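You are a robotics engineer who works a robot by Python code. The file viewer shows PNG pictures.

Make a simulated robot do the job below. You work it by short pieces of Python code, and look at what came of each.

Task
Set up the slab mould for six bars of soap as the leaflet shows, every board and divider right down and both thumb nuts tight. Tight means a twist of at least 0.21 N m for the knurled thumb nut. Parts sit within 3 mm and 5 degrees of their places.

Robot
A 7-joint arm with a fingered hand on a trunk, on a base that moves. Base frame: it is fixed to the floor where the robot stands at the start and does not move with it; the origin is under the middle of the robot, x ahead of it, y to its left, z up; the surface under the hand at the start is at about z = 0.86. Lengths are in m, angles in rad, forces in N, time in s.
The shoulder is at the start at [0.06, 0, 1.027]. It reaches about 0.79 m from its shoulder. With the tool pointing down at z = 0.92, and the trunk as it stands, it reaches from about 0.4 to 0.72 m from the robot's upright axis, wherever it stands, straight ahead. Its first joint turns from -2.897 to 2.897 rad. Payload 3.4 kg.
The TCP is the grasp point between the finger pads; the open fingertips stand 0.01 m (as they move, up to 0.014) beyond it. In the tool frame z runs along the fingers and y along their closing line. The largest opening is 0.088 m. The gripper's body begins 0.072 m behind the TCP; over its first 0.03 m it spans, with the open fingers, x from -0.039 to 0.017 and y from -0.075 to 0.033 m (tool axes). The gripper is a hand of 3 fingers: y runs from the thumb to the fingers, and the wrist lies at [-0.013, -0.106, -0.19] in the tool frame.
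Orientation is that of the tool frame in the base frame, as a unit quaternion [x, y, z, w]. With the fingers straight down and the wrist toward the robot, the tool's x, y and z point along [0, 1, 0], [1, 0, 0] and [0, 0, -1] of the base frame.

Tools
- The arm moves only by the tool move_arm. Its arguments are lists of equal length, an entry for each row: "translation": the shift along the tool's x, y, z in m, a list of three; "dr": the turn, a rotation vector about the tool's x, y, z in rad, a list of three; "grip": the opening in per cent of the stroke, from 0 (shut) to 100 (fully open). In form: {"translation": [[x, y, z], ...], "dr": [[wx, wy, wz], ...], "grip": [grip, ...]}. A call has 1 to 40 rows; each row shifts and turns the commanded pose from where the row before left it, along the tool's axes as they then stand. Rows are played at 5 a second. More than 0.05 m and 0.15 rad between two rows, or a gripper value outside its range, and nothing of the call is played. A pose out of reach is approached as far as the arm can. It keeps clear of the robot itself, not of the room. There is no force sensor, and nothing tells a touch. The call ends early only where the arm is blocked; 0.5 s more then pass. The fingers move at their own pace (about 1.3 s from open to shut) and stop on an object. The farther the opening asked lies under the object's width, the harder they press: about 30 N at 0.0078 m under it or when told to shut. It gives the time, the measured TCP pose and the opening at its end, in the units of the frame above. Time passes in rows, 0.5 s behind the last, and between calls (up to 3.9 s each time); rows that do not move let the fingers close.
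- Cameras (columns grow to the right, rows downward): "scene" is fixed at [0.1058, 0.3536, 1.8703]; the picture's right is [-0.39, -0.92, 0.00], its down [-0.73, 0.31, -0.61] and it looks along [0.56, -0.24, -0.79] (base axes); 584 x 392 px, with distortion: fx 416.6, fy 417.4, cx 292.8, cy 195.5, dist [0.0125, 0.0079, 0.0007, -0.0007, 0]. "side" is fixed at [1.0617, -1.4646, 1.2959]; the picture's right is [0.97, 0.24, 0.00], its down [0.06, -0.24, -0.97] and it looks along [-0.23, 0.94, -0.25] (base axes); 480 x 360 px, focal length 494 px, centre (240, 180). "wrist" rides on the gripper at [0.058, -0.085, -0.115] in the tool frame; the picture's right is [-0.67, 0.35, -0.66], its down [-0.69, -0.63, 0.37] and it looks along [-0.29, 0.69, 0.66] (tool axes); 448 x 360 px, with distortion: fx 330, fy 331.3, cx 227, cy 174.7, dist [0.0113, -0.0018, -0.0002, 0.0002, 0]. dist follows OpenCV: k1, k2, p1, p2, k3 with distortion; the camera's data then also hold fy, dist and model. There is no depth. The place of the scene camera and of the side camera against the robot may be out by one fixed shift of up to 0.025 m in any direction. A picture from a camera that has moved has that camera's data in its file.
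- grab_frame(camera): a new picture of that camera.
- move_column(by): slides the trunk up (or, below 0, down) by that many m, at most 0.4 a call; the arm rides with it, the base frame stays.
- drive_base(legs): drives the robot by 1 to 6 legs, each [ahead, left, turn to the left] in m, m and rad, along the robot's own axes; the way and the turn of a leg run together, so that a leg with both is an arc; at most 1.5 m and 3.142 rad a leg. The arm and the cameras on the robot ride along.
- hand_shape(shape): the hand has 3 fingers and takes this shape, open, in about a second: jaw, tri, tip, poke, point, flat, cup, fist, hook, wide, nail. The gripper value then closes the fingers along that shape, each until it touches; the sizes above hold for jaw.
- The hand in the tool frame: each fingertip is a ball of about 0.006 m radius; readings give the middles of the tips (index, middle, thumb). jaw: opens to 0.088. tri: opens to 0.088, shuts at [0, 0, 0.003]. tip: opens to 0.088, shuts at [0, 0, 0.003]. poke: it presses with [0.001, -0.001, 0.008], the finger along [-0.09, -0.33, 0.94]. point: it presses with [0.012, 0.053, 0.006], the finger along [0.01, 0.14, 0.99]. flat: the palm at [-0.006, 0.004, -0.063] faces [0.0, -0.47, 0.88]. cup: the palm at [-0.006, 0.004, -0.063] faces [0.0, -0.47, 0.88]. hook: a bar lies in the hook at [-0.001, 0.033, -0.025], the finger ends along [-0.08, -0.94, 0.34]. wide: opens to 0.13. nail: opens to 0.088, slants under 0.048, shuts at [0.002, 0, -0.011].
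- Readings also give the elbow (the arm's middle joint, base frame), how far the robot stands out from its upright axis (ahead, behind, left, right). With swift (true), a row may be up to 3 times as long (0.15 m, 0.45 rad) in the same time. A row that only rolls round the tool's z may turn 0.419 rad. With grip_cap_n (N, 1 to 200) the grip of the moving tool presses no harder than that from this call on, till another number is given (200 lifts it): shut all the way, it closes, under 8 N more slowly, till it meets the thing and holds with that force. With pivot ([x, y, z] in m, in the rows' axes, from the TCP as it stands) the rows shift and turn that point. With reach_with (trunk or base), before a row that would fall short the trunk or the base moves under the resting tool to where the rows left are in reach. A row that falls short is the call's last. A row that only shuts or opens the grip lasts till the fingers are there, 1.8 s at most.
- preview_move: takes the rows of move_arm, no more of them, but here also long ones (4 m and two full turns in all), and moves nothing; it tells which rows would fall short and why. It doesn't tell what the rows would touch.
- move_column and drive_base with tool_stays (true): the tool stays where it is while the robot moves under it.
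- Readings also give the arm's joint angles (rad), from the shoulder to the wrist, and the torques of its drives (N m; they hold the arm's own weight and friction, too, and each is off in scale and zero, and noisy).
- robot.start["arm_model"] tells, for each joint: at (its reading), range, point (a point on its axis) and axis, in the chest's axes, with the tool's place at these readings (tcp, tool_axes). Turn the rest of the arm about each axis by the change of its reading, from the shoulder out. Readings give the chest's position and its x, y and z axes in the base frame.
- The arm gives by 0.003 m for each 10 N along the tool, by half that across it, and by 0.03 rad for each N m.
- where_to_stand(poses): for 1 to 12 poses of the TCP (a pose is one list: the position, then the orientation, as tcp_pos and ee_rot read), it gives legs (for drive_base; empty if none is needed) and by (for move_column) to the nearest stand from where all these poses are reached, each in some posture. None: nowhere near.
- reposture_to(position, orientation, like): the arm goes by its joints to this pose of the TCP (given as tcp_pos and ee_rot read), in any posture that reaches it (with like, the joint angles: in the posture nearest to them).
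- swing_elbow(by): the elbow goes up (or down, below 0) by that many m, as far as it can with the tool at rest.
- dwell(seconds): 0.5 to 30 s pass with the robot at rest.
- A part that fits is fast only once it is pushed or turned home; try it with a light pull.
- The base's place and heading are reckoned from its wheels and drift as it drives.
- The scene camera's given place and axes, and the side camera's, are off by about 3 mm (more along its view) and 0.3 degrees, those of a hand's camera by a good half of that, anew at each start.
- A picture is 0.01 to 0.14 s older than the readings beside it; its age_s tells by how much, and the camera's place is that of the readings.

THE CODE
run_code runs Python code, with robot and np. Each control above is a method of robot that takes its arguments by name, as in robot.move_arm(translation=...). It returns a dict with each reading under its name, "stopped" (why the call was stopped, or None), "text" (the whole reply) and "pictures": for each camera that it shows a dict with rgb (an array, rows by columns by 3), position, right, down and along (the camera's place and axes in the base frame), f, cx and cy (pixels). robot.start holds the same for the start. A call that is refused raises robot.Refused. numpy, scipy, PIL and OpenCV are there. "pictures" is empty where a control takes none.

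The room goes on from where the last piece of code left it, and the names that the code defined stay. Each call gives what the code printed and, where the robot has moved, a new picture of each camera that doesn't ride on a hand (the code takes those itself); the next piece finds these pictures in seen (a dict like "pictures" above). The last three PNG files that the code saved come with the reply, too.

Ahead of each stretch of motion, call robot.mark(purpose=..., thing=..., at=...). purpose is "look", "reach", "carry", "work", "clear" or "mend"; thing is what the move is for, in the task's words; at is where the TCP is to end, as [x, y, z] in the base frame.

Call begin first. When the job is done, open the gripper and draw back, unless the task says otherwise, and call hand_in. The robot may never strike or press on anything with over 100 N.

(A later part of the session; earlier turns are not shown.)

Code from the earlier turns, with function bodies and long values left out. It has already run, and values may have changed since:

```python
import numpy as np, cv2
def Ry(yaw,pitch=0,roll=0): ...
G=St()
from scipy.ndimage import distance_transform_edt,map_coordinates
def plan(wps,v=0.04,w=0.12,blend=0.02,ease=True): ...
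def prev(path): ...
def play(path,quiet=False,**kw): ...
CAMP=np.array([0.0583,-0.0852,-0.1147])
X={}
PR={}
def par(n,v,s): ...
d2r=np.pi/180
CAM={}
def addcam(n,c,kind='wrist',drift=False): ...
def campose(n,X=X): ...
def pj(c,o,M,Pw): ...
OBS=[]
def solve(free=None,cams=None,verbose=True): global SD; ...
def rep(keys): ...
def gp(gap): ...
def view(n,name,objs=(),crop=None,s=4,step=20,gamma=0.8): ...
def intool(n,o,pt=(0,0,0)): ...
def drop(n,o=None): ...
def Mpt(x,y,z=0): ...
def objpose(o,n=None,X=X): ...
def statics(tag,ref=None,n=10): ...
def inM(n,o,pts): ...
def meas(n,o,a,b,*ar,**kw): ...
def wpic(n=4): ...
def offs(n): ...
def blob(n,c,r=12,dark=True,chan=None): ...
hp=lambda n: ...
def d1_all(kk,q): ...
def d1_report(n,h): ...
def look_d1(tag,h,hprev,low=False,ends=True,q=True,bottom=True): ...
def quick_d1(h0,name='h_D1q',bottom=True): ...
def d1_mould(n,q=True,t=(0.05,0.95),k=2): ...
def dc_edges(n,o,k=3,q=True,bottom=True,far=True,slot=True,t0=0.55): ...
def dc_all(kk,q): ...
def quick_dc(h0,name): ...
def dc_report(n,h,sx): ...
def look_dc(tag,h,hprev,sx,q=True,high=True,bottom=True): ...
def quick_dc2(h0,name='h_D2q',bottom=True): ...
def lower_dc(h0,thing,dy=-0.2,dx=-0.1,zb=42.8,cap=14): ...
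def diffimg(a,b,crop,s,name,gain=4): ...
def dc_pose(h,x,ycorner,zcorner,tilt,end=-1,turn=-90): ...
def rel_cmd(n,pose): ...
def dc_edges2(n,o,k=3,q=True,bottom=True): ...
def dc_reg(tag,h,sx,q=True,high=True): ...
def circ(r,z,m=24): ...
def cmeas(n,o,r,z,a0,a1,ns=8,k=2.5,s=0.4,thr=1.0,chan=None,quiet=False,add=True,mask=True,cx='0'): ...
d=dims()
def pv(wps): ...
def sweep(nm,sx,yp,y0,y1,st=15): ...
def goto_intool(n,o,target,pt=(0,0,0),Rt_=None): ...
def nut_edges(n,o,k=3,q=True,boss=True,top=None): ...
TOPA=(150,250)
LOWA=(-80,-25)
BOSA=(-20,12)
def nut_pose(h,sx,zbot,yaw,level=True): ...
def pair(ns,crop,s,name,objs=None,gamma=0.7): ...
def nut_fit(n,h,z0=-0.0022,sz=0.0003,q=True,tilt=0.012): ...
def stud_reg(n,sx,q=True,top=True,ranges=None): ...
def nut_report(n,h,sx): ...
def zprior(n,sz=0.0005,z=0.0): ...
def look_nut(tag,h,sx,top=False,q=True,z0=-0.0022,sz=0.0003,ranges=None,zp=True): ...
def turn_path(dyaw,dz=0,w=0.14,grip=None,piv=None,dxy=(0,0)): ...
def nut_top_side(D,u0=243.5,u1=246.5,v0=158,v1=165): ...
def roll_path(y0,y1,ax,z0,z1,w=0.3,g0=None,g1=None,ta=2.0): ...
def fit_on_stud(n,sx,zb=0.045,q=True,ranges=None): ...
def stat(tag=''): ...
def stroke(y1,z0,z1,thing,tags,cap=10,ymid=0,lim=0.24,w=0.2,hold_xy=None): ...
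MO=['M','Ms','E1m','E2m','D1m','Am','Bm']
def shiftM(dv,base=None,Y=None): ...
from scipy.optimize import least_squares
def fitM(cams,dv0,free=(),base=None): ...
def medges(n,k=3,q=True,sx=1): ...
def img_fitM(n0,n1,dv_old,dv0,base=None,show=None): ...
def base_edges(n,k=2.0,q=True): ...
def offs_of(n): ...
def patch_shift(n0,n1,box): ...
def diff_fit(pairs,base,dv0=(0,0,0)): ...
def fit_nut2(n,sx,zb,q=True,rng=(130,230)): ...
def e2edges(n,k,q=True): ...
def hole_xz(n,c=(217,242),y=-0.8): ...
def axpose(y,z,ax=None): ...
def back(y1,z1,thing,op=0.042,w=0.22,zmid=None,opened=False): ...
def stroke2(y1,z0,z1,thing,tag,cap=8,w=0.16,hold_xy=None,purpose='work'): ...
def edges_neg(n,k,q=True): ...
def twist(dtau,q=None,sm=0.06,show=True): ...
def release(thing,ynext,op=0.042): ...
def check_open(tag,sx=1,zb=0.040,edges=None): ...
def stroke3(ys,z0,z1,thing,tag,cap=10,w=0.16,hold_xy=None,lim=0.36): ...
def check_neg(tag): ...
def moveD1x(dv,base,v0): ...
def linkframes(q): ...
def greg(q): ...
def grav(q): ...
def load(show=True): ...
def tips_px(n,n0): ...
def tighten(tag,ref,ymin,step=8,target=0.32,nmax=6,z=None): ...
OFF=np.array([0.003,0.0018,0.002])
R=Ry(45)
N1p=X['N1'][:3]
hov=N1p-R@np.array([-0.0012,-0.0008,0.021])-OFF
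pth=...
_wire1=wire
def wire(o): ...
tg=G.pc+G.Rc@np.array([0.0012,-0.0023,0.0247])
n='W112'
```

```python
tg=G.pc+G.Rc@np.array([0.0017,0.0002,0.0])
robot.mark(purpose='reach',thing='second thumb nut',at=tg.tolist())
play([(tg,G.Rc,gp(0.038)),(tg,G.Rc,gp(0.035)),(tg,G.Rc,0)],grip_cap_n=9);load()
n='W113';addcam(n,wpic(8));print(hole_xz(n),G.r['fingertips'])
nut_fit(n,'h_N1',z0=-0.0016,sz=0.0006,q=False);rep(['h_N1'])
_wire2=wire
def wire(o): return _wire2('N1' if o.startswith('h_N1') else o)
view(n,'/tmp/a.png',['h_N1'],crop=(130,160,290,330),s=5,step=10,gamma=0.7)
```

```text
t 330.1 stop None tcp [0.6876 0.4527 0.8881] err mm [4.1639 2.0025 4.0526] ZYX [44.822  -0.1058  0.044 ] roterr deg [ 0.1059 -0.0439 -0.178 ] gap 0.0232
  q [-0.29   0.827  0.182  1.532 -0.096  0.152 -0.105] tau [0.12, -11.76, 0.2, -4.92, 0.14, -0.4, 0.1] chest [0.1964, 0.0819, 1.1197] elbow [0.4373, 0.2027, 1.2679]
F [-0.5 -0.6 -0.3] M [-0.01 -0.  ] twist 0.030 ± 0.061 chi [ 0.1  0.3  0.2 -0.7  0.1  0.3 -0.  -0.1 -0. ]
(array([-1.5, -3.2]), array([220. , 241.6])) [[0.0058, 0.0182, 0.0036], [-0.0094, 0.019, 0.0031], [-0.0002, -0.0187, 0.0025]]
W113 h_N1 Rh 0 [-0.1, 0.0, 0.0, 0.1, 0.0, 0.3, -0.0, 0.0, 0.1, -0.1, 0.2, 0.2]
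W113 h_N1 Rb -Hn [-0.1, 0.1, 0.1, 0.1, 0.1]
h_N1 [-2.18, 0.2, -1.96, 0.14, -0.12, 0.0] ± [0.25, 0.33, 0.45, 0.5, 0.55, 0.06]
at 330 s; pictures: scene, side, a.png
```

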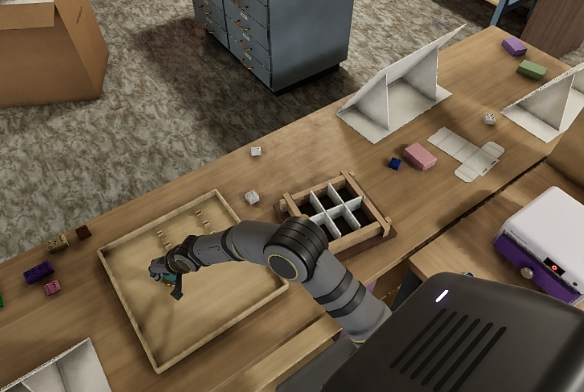

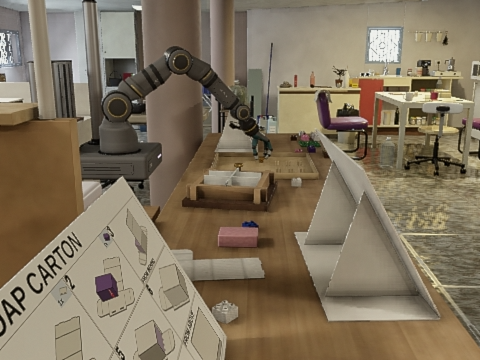

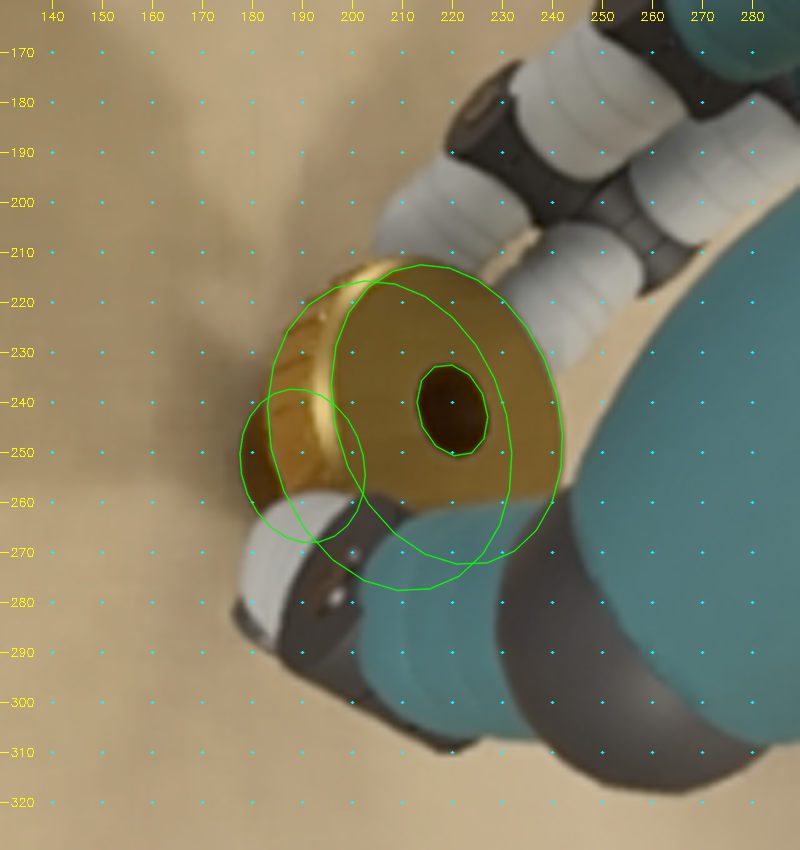

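```python
OFF=np.array([0.0045,0.002,0.003])
p,R=nut_pose('h_N1',-1,0.061,82,level=False);hov=p-OFF;print(hov)
pth=plan([(G.pc+[0,0,0.03],G.Rc,0,0.015),(np.array([0.686,0.40,0.975]),Ry(47),0,0.035),(np.array([0.69,0.15,0.992]),Ry(60),0,0.04),(hov+[0,0.03,0.028],R,0,0.04),(hov+[0,0,0.015],R,0,0.025),(hov,R,0,0.012)],v=0.04,blend=0.018)
if prev(pth):
    robot.mark(purpose='carry',thing='second thumb nut',at=hov.tolist())
    play(pth);load()
    n='W114';addcam(n,wpic(8));statics('114',n)
    nut_fit(n,'h_N1a',z0=-0.002,sz=0.0005,q=False);rep(['h_N1a']);print(hole_xz(n))
    X['p_'+n]=np.array([0.001,0,-0.0013,0,0,0])
    view(n,'/tmp/a.png',['E1m','D1x','Ms','Bm'],s=3,step=20,gamma=0.7)
    view(n,'/tmp/b.png',['Ms'],crop=(120,200,250,320),s=8,step=10,gamma=0.7)
```

```text
[ 0.6968 -0.1286  0.9609]
21 rows: every row is in reach
fingertips at the last pose, as now bent (base frame): [[0.695, -0.109, 0.96], [0.709, -0.11, 0.961], [0.695, -0.145, 0.961]]
t 335.6 stop None tcp [ 0.6966 -0.126   0.9625] err mm [-0.2021  2.6087  1.6334] ZYX [81.6246 -0.1143  0.0084] roterr deg [ 0.1144 -0.008  -0.3754] gap 0.023
  q [ 1.187  1.166  0.801  0.864 -0.117  1.52  -1.89 ] tau [-0.37, -13.3, 2.88, -4.3, 0.62, 0.21, 0.13] chest [0.1959, 0.0808, 1.1187] elbow [0.4142, -0.1008, 1.1989]
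F [ 0.2  0.3 -0.6] M [ 0. -0.] twist 0.025 ± 0.053 chi [-0.2  0.1 -0.3 -0.3  0.1  0.1 -0.   0.  -0. ]
W114 h_N1a Rh 0 [-0.0, 0.0, 0.1, -0.0, -0.0, 0.2, 0.0, -0.0, 0.0, -0.1, 0.2, 0.0]
W114 h_N1a Rb -Hn [-0.0, 0.1, -0.1, 0.1, -0.0]
h_N1a [-2.78, 0.12, -2.16, -0.02, -0.08, -0.0] ± [0.22, 0.3, 0.4, 0.5, 0.54, 0.06]
(array([-2.2, -3.1]), array([221. , 242.6]))
at 336 s; pictures: scene, side, a.png, b.png
```

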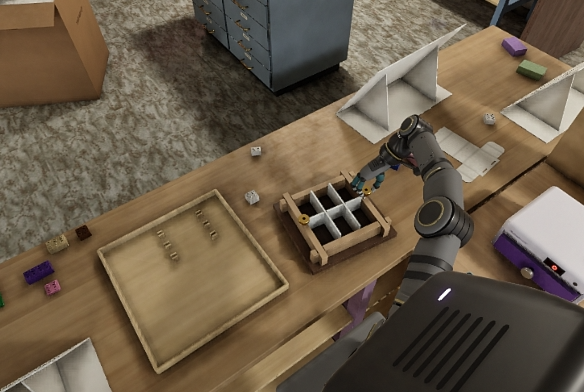

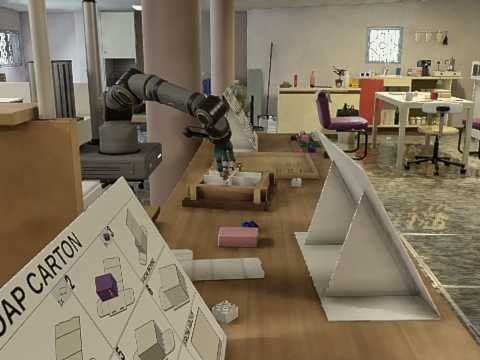

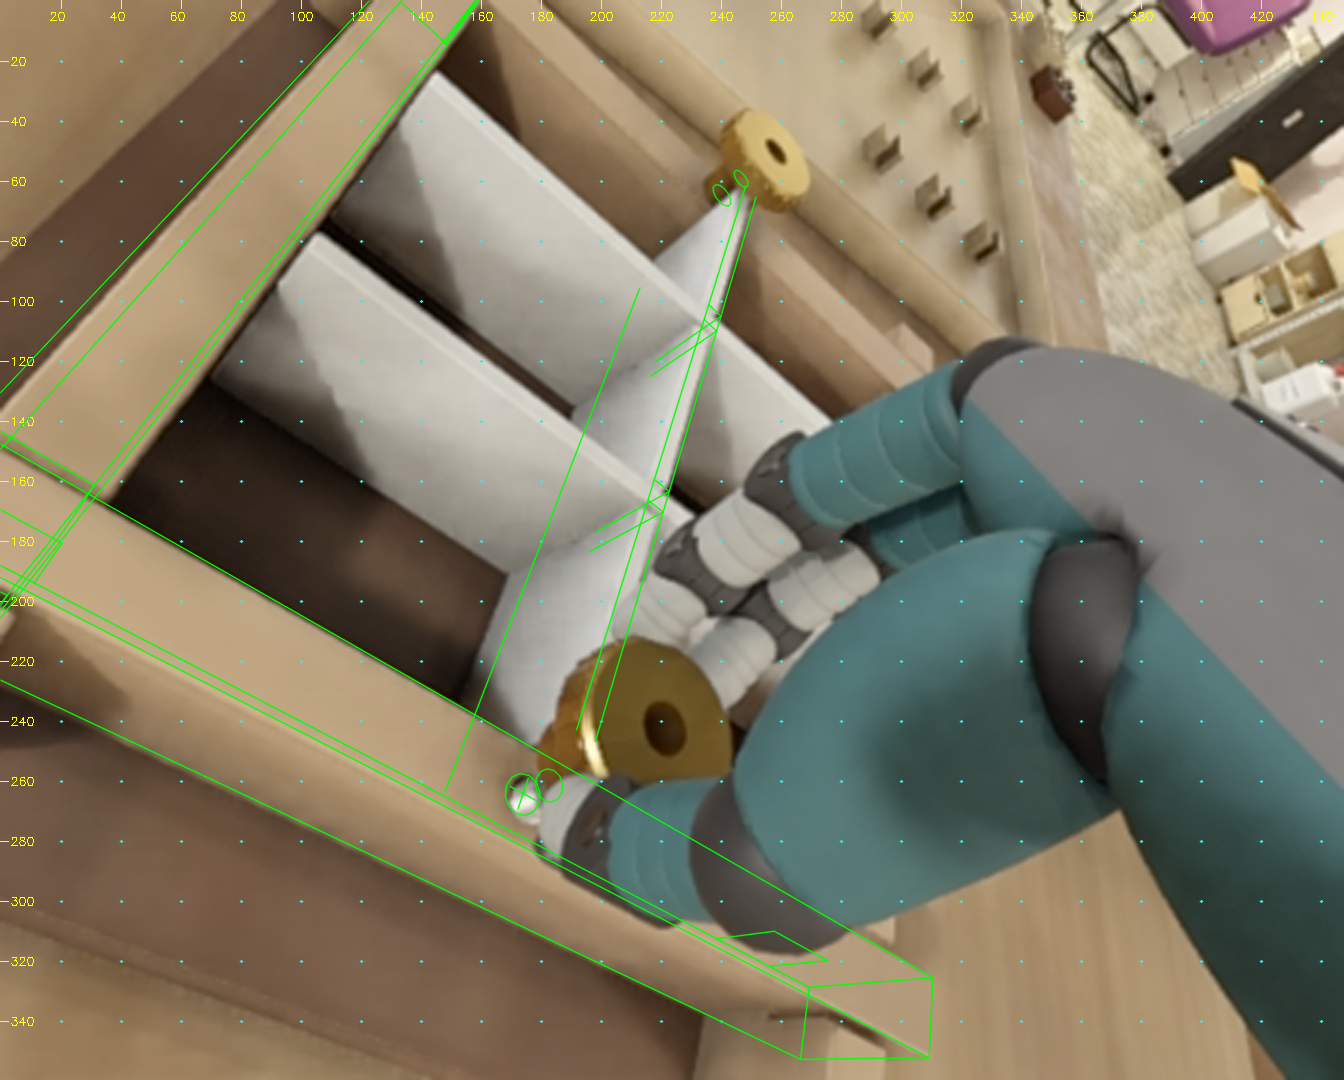

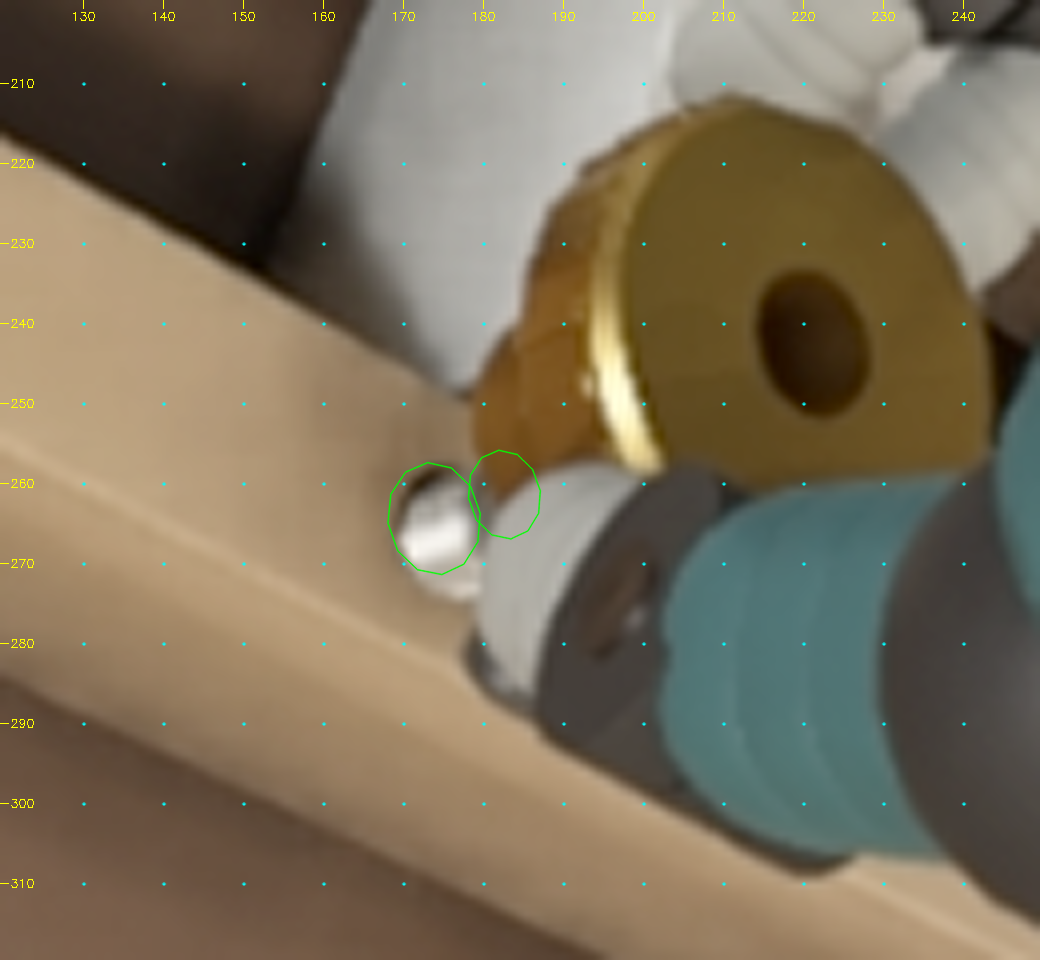

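```python
n='W114'
def e1edges(n,k,q=True,full=True):
    for o in MO+['D1x']: drop(n,o)
    kw=dict(k=k,s=0.5,quiet=q)
    meas(n,'E1m','-Le/2,Te/2,0','Le/2,Te/2,0',0.17,0.42,ns=10,thr=3,**kw)
    if full:
        meas(n,'Bm','-Ls/2,-Ts/2,0','Ls/2,-Ts/2,0',0.16,0.33,ns=6,thr=2,**kw)
        meas(n,'Bm','-Ls/2,Ts/2,0','Ls/2,Ts/2,0',0.2,0.6,ns=8,thr=2,**kw)
        meas(n,'M','-Bx/2,By/2,0','Bx/2,By/2,0',0.3,0.8,ns=8,thr=2,**kw)
        meas(n,'M','-Bx/2,-By/2,0','-Bx/2,By/2,0',0.4,0.7,ns=8,thr=1.5,**kw)
PR['p_'+n]=(np.array([0.0005,0,-0.0008,0,0,0]),np.array([0.002]*3+[0.15*d2r]*3))
for kk in(4,3,2): e1edges(n,kk,kk>2);solve(['p_'+n],[n],kk==2)
rep(['p_'+n]);nut_report(n,'h_N1a',-1)
c0,M_=campose(n);print('left nut hole model',pj(CAM[n]['c'],c0,M_,Mpt(d.Ns,0,0.0629)[None]),blob(n,(258,50),6)[0])
view(n,'/tmp/a.png',['E1m','Ms'],crop=(120,200,250,320),s=8,step=10,gamma=0.7)
pair(['S111','S114'],(350,180,380,210),24,'/tmp/b.png',objs=[['Ms'],['h_N1a','Ms']])
pair(['D111','D114'],(212,160,242,190),24,'/tmp/c.png',objs=[['Ms'],['h_N1a','Ms']])
```

```text
W114 E1m -Le/2,Te/2,0 | Le/2,Te/2,0 [-0.0, 0.1, 0.1, 0.1, 0.1, 0.2, 0.2, 0.2, 0.1, 0.2]
W114 Bm -Ls/2,-Ts/2,0 | Ls/2,-Ts/2,0 [0.8, 0.9, 1.4, 1.4, 0.9, 0.7]
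W114 Bm -Ls/2,Ts/2,0 | Ls/2,Ts/2,0 [-0.9, -0.6, -0.6, -0.6, -0.5, -0.5, -0.4, -0.3]
W114 M -Bx/2,By/2,0 | Bx/2,By/2,0 [-0.2, -0.3, 0.0, 0.2, 0.2]
W114 M -Bx/2,-By/2,0 | -Bx/2,By/2,0 [0.1, 0.1, 0.1, 0.1, 0.0, 0.1, 0.3]
rms 0.88 n 53 it 1
p_W114 [-1.17, 0.51, -2.02, -0.19, -0.1, -0.41] ± [0.14, 0.24, 0.42, 0.14, 0.12, 0.08]
nut bottom, top
 [[ 1.41  4.8  57.95]
 [ 1.48  4.89 81.15]] (array([-0.001 ,  0.0033, -0.0003]), array([-0.0031, -0.0023, -0.0136]))
left nut hole model [[260.5537  48.3935]] [258.2163  50.0585]
at 336 s; pictures: a.png, b.png, c.png
```

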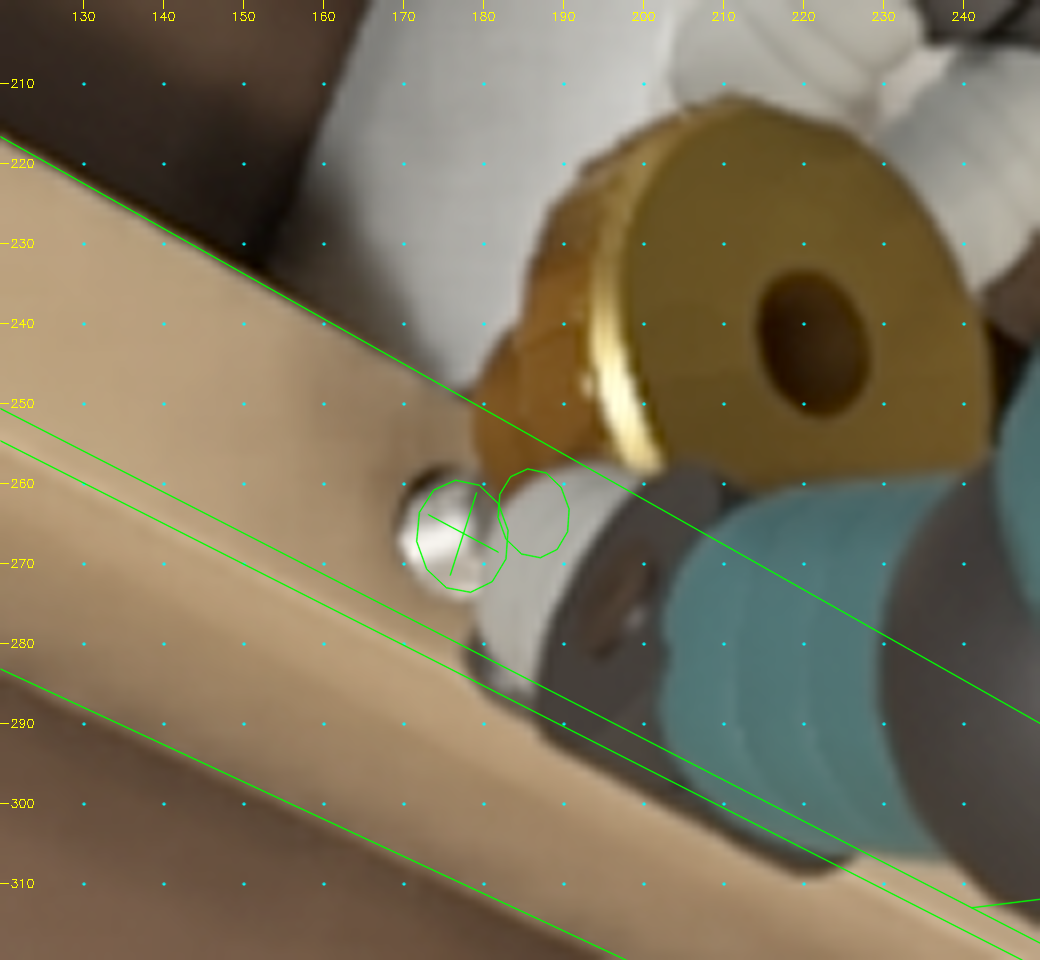

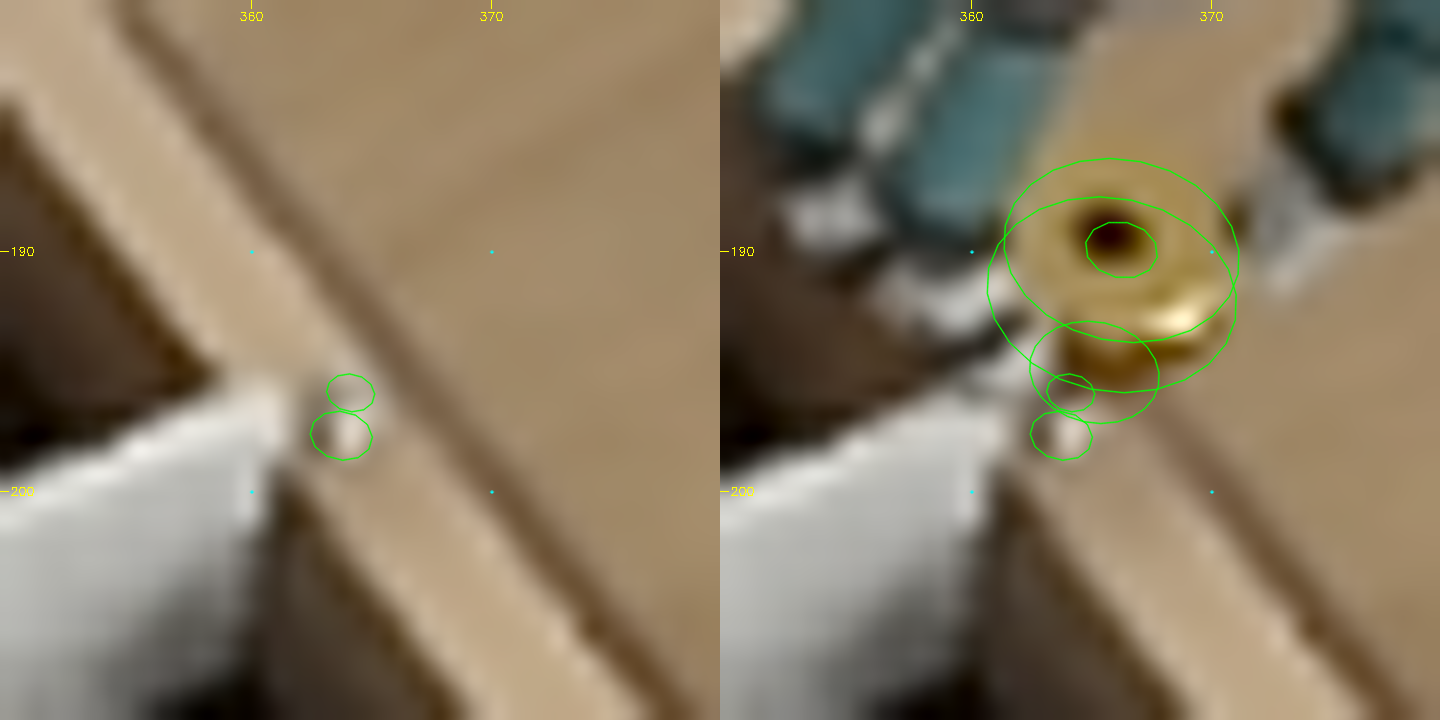

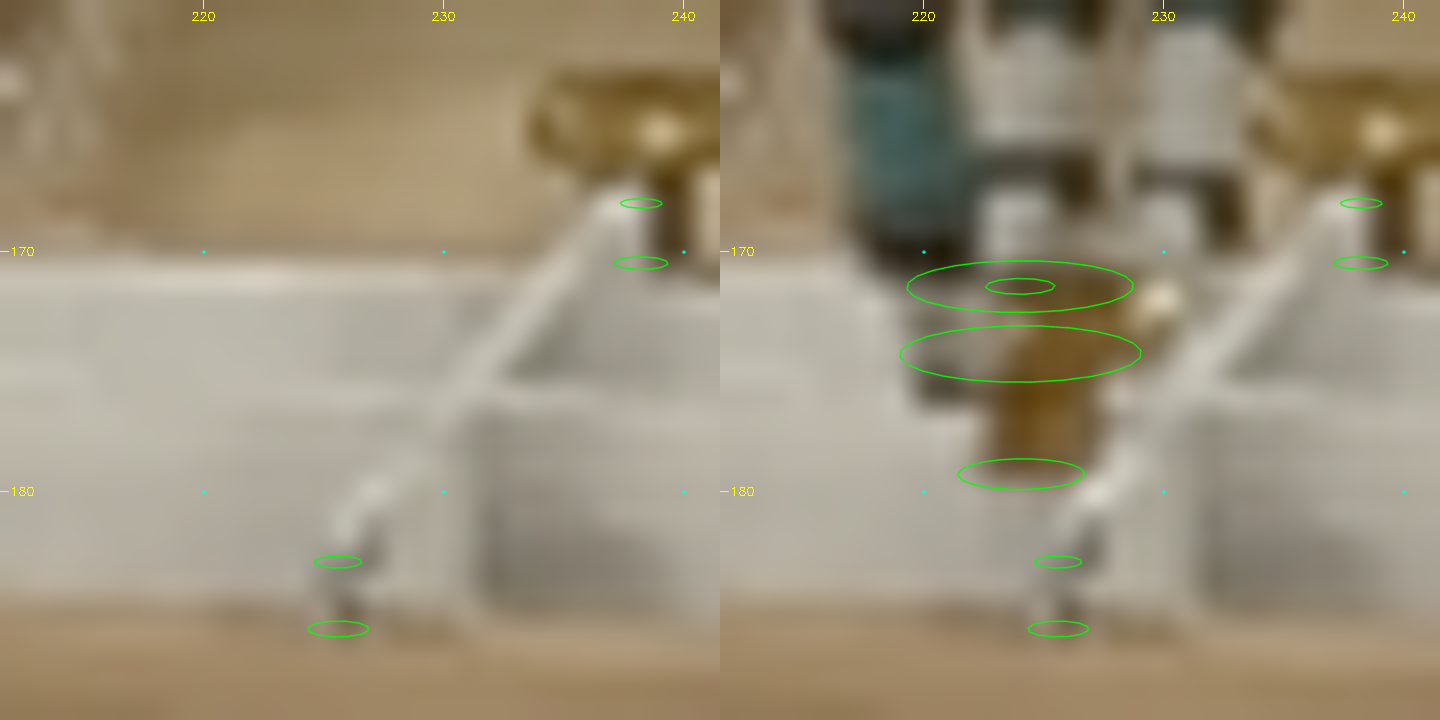

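```python
print(OBS[-1])
def proj(n,P): 
    c0,M_=campose(n);return pj(CAM[n]['c'],c0,M_,np.atleast_2d(P))
def dark_centre(n,c,r=3.0):
    f=CAM[n]['c']['f32'].mean(2);x0,y0=int(round(c[0])),int(round(c[1]));yy,xx=np.mgrid[y0-2:y0+3,x0-2:x0+3];s=f[y0-2:y0+3,x0-2:x0+3]
    g=least_squares(lambda v:(v[2]-v[3]*np.exp(-((xx-v[0])**2/v[4]**2+(yy-v[1])**2/v[5]**2)/2)-s).ravel(),[c[0],c[1],s.max(),np.ptp(s),1,0.8]);return g.x[:2]
PL=Mpt(d.Ns,0,0.0629)
uL=proj('S114',PL)[0];mL=dark_centre('S114',uL);print('left nut scene model/meas',uL,mL)
mR=dark_centre('S114',(365.7,189.4));print('held nut',mR)
def boss_u(n,v0,v1,u0,u1):
    f=CAM[n]['c']['f32'];us=np.arange(u0,u1,0.1);vs=np.linspace(v0,v1,5)
    g=np.stack([map_coordinates(f[...,j],[np.repeat(vs[:,None],len(us),1),np.repeat(us[None],5,0)],order=3).mean(0) for j in range(3)],1)
    s=g[:,2];th=(s.min()+min(s[:5].mean(),s[-5:].mean()))/2;i=np.where(s<th)[0];return us[i[0]].round(2),us[i[-1]].round(2)
print('boss side',boss_u('D114',177.5,178.5,220.5,229.5),'left nut disc',boss_u('D111',164,165,231,246),proj('D111',Mpt(d.Ns,0,0.058)))
print('right stud side model',proj('D111',Mpt(-d.Ns,0,0.044)))
view('D111','/tmp/a.png',[],crop=(218,176,234,190),s=50,step=2,gamma=1.0)
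view('W114','/tmp/b.png',[],crop=(160,248,192,282),s=28,step=5,gamma=1.0)
```

```text
('W44', 'N2', <code object <module> at 0x7f6c2a151550, file "", line 1>, array([275.5494,  64.8042]), 0.3, '0,0,0')
left nut scene model/meas [303.4718 218.1071] [303.5154 218.03  ]
held nut [365.7125 189.2802]
boss side (np.float64(222.6), np.float64(227.3)) left nut disc (np.float64(233.6), np.float64(241.8)) [[238.2296 164.8761]]
right stud side model [[225.5934 184.1317]]
at 336 s; pictures: a.png, b.png
```

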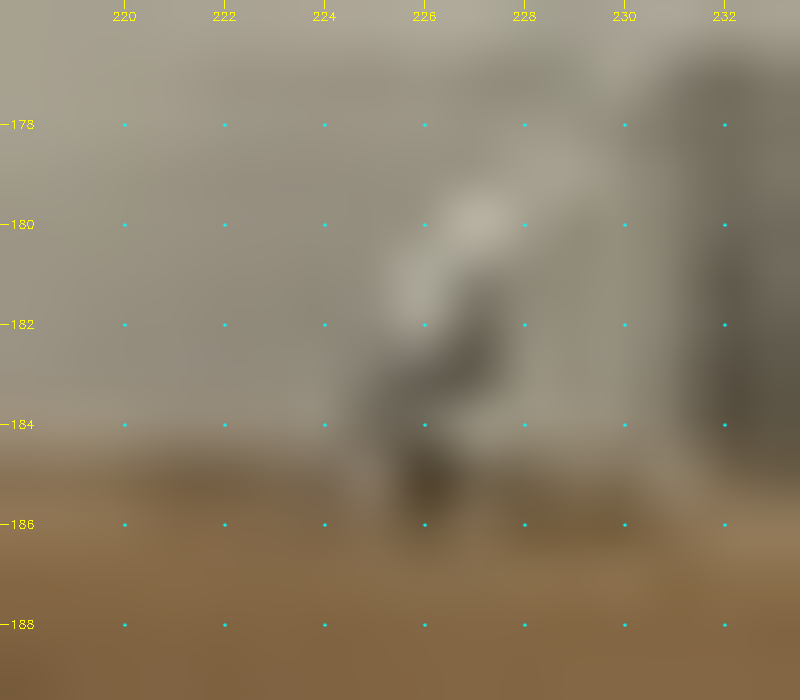

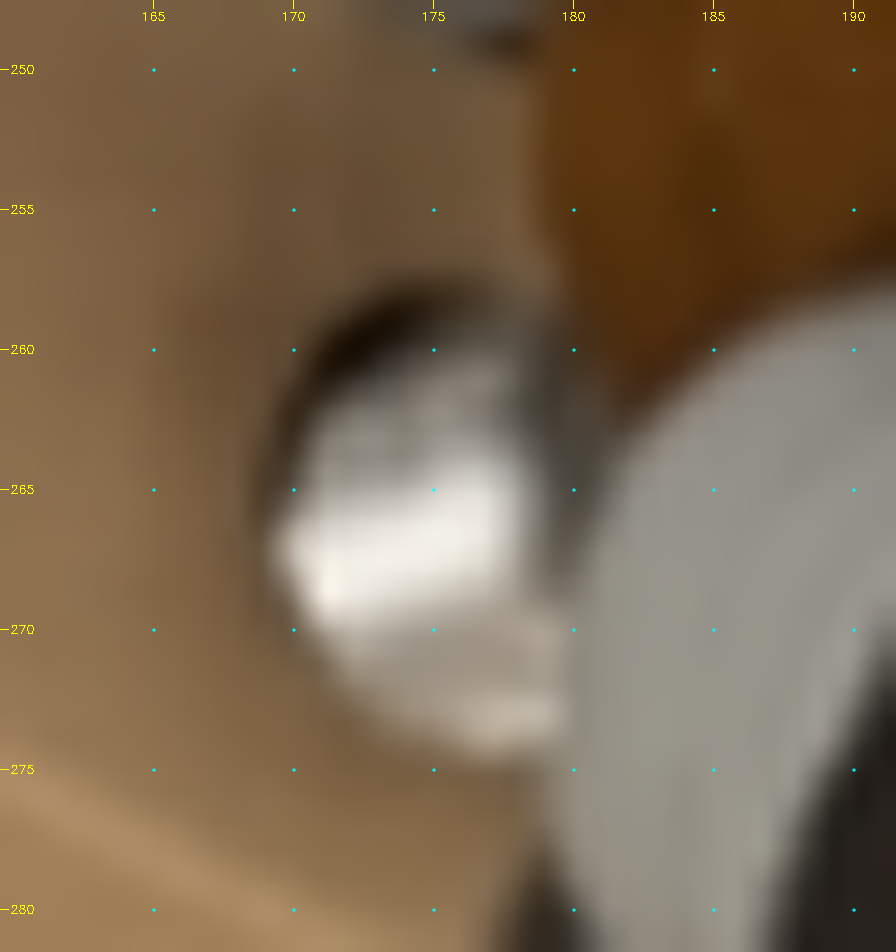

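```python
def joint_nut(tag,h,stud_px,sc_px=None,side_u=None,side_v=None,zs=0.0012,extra=None):
    n='W'+tag;p0=X['p_'+n].copy();h0=X[h].copy()
    pt,Rt=CAM[n]['tool'];ray=h0[:3]-CAMP;ray/=np.linalg.norm(ray)
    def setx(x):
        X['p_'+n]=np.r_[x[:3]/1000,np.radians(x[3:6])];X[h]=h0.copy();X[h][:3]+=ray*x[6]/1000
    def f(x):
        setx(x);r=[(x[0]-0.3)/1.5,x[1]/1.5,(x[2]+1.2)/(zs*1000),*(x[3:6]/0.15),x[6]/0.6,x[7]/0.5,x[8]/0.5]
        S=Mpt(-d.Ns+x[7]/1000,x[8]/1000,0.0393)
        if stud_px is not None: r+=list((proj(n,S)[0]-stud_px)/0.5)
        po,Ro=objpose(h,n)
        if sc_px is not None: r+=list((proj('S'+tag,po)[0]-(np.array(sc_px)-(mL-uL)))/0.15)
        if side_u is not None: r+=[(proj('D'+tag,po-Ro[:,2]*0.019)[0][0]-proj('D'+tag,S+[0,0,0.005])[0][0]-(side_u-225.7))/0.3]
        if extra: r+=list(extra(n))
        return np.array(r)
    s=least_squares(f,np.zeros(9));f(s.x);C=np.linalg.inv(s.jac.T@s.jac)
    e=inM(n,h,[[0,0,-d.Hn],[0,0,0]])-[-d.Ns*1000+s.x[7],s.x[8],0]
    print('x',s.x.round(2),'\nres',s.fun.round(1),'\nnut bottom/top vs stud',e.round(2).tolist(),'sd',np.sqrt(np.diag(C))[:3].round(2),offs(n));X[h]=h0 if 0 else X[h];return e,s.x
e,xs=joint_nut('114','h_N1a',(175.8,267.0),mR,224.95)
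e1edges('W114',3,False,full=False)
meas('W114','D1x','-Ld/2,-Td/2,0','Ld/2,-Td/2,0',0.3,0.9,k=4,ns=10,add=False)
meas('W114','D1x','-Ld/2,Td/2,0','-Ld/2,Td/2,-Hd',0.25,0.6,k=4,ns=8,add=False)
view('W114','/tmp/a.png',['E1m','Ms','D1x'],crop=(120,180,250,300),s=8,step=10,gamma=0.7)
```

```text
x [ 0.44  0.93 -1.74  0.    0.05 -0.    0.32 -0.1  -0.54] 
res [ 0.1  0.6 -0.5  0.   0.3 -0.   0.5 -0.2 -1.1 -1.  -0.4  0.4  1.  -1.1] 
nut bottom/top vs stud [[2.07, 3.6, 57.99], [2.06, 3.63, 81.19]] sd [0.5  0.43 0.68] (array([0.0006, 0.0038, 0.    ]), array([ 0.0002,  0.0003, -0.0065]))
W114 E1m -Le/2,Te/2,0 | Le/2,Te/2,0 [-0.3, -0.4, -0.4, -0.5, -0.5, -0.6, -0.6, -0.6, -0.7, -0.8]
W114 D1x -Ld/2,-Td/2,0 | Ld/2,-Td/2,0 [-2.1, -2.3, -2.4, -2.4, -2.7, -2.4, -2.3, -2.4, -2.4]
W114 D1x -Ld/2,Td/2,0 | -Ld/2,Td/2,-Hd [2.3, 4.0, 3.3, 1.7, -3.7, -3.7]
at 336 s; pictures: a.png
```

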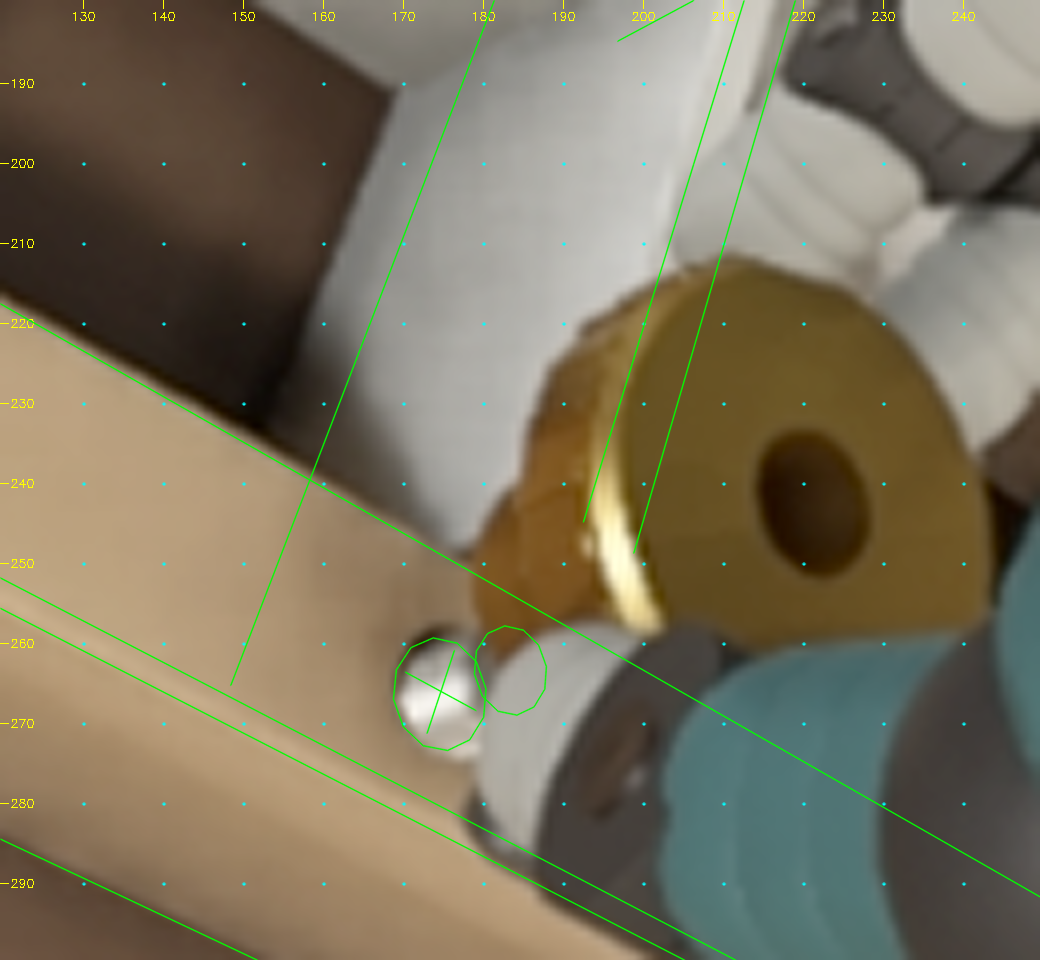

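```python
RM=objpose('M')[1]
tg=G.pc+RM@np.array([-0.00257,-0.0036,-0.0045])
robot.mark(purpose='carry',thing='second thumb nut',at=tg.tolist())
play([(G.pc+(tg-G.pc)*f,G.Rc,0) for f in(0.3,0.7,1.0)],quiet=True);stat();load()
n='W115';addcam(n,wpic(8));statics('115',n)
nut_fit(n,'h_N1b',z0=-0.002,sz=0.0005,q=False);rep(['h_N1b']);print(hole_xz(n))
X['p_'+n]=X['p_W114'].copy()
PR['p_'+n]=(X['p_W114'].copy(),np.array([0.0008]*3+[0.1*d2r]*3))
print('scene hole',dark_centre('S115',proj('S115',objpose('h_N1b',n)[0])[0]),proj('S115',objpose('h_N1b',n)[0]))
print('side boss',boss_u('D115',179,180,222,231))
view(n,'/tmp/a.png',['E1m','Ms'],crop=(120,180,250,300),s=8,step=10,gamma=0.7)
pair(['S114','S115'],(350,180,380,210),24,'/tmp/b.png',objs=[[],[]])
pair(['D114','D115'],(212,160,242,190),24,'/tmp/c.png',objs=[[],[]])
```

```text
yaw 81.6 (cmd 82.0) axis [ 701.1 -129.1] z 957.3 cmd 956.4 gap 0.023 tau [-0.44, -12.77, 2.41, -4.64, 0.53, 0.27, 0.05]
F [ 0.3  0.  -0.1] M [-0.01 -0.  ] twist -0.065 ± 0.053 chi [ 0.2 -1.   0.2  1.2 -0.3 -0.3  0.1 -0.2 -0. ]
W115 h_N1b Rh 0 [0.0, -0.0, 0.0, -0.0, -0.0, 0.2, 0.1, 0.0, 0.0, -0.0, 0.2, -0.0]
W115 h_N1b Rb -Hn [0.0, 0.1, 0.3, 0.0, -0.1]
h_N1b [-2.71, 0.03, -2.28, 0.2, 0.17, -0.0] ± [0.22, 0.3, 0.4, 0.5, 0.54, 0.06]
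(array([-2.2, -3.1]), array([221. , 242.6]))
scene hole [365.4261 188.809 ] [[365.4899 189.1012]]
side boss (np.float64(223.8), np.float64(228.3))
at 337 s; pictures: scene, side, a.png, b.png, c.png
```

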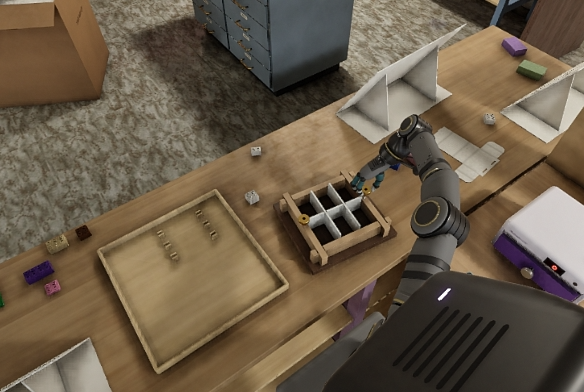

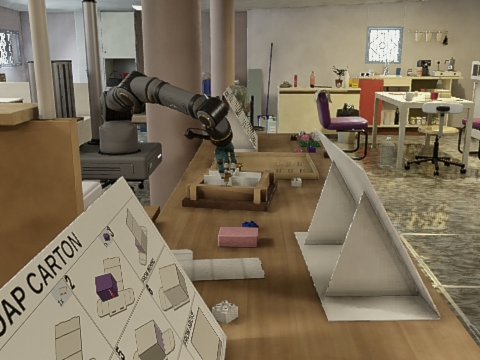

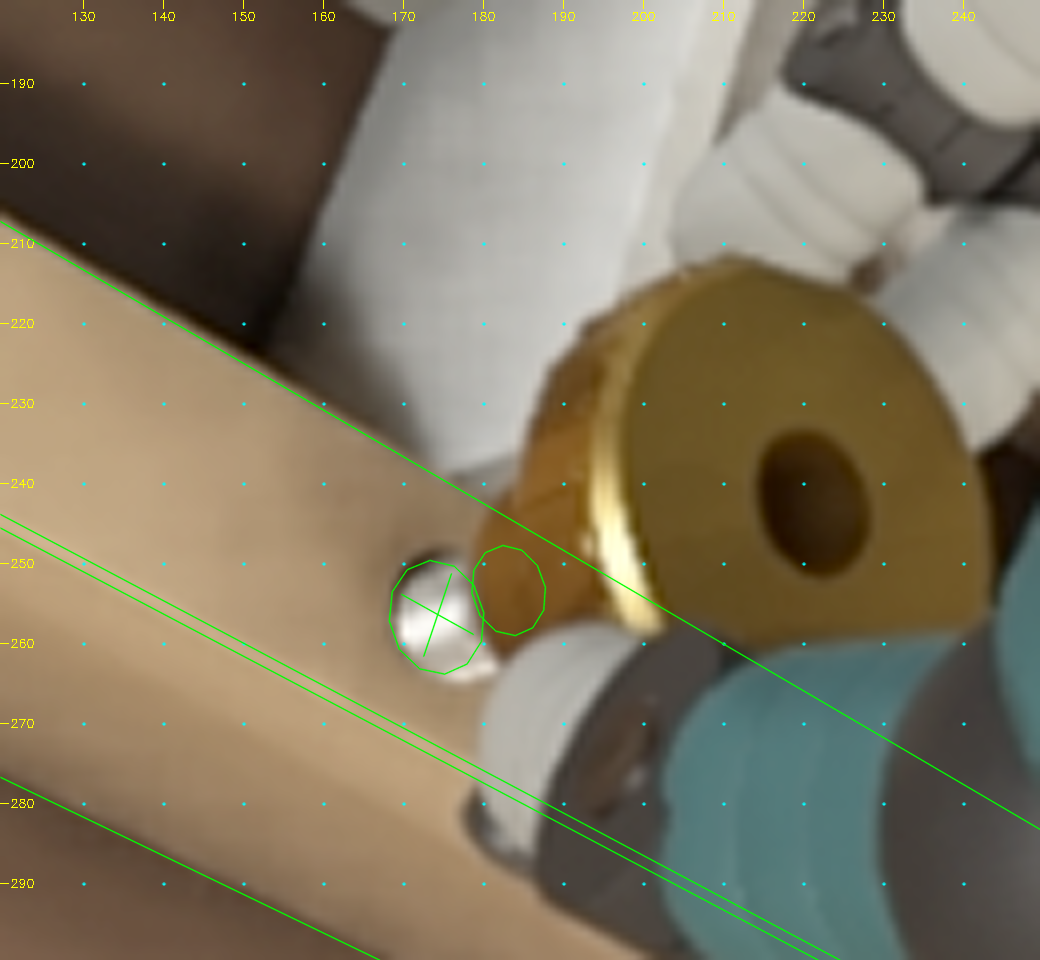

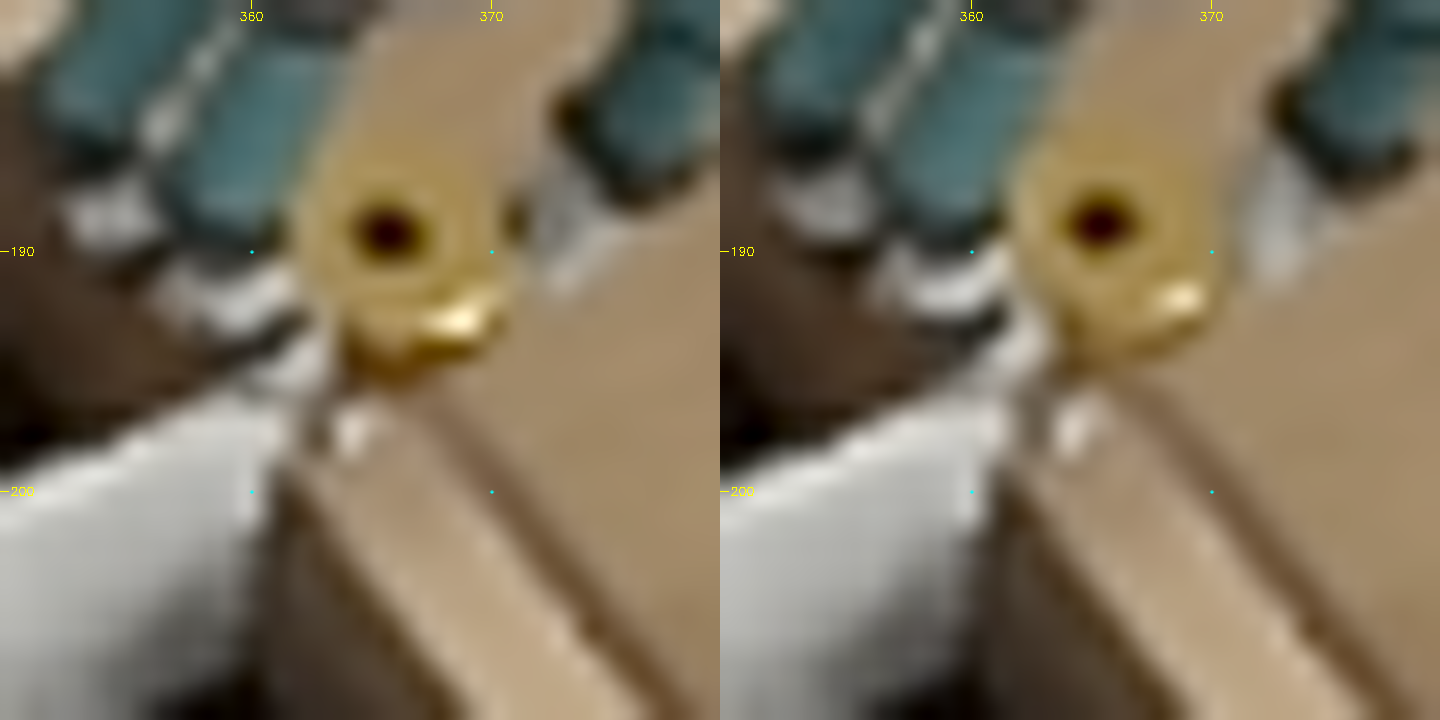

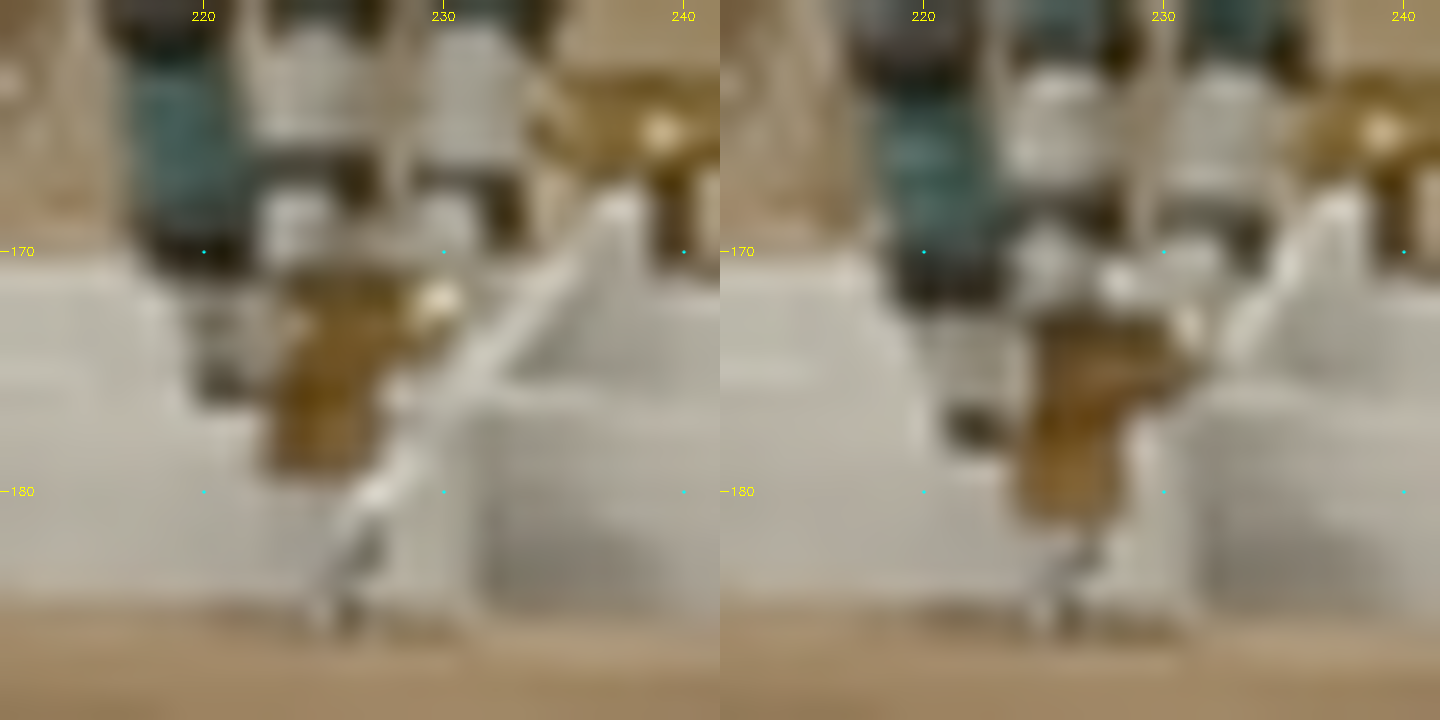

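```python
view('W115','/tmp/b.png',[],crop=(160,238,192,272),s=28,step=5,gamma=1.0)
a=CAM['W114']['c']['f32'].mean(2);b=CAM['W115']['c']['f32'].mean(2);yy,xx=np.mgrid[255:278,165:177]
g=least_squares(lambda v:(map_coordinates(b,[yy+v[1],xx+v[0]],order=3)*v[2]+v[3]-a[yy,xx]).ravel(),[-0.3,-9.5,1,0]);print(g.x)
e,xs=joint_nut('115','h_N1b',np.array((175.8,267.0))+g.x[:2],(365.43,188.81),226.05)
```

```text
[-0.4583 -9.7155  0.9506  0.7243]
x [ 0.42  0.82 -1.46 -0.    0.04  0.    0.27 -0.05 -0.62] 
res [ 0.1  0.5 -0.2 -0.   0.3  0.   0.4 -0.1 -1.2 -0.9 -0.3  0.5  1.1 -0.7] 
nut bottom/top vs stud [[-0.68, -0.58, 53.64], [-0.64, -0.67, 76.84]] sd [0.49 0.43 0.67] (array([0.0015, 0.0038, 0.    ]), array([ 0.0009,  0.0004, -0.0069]))
at 337 s; pictures: b.png
```

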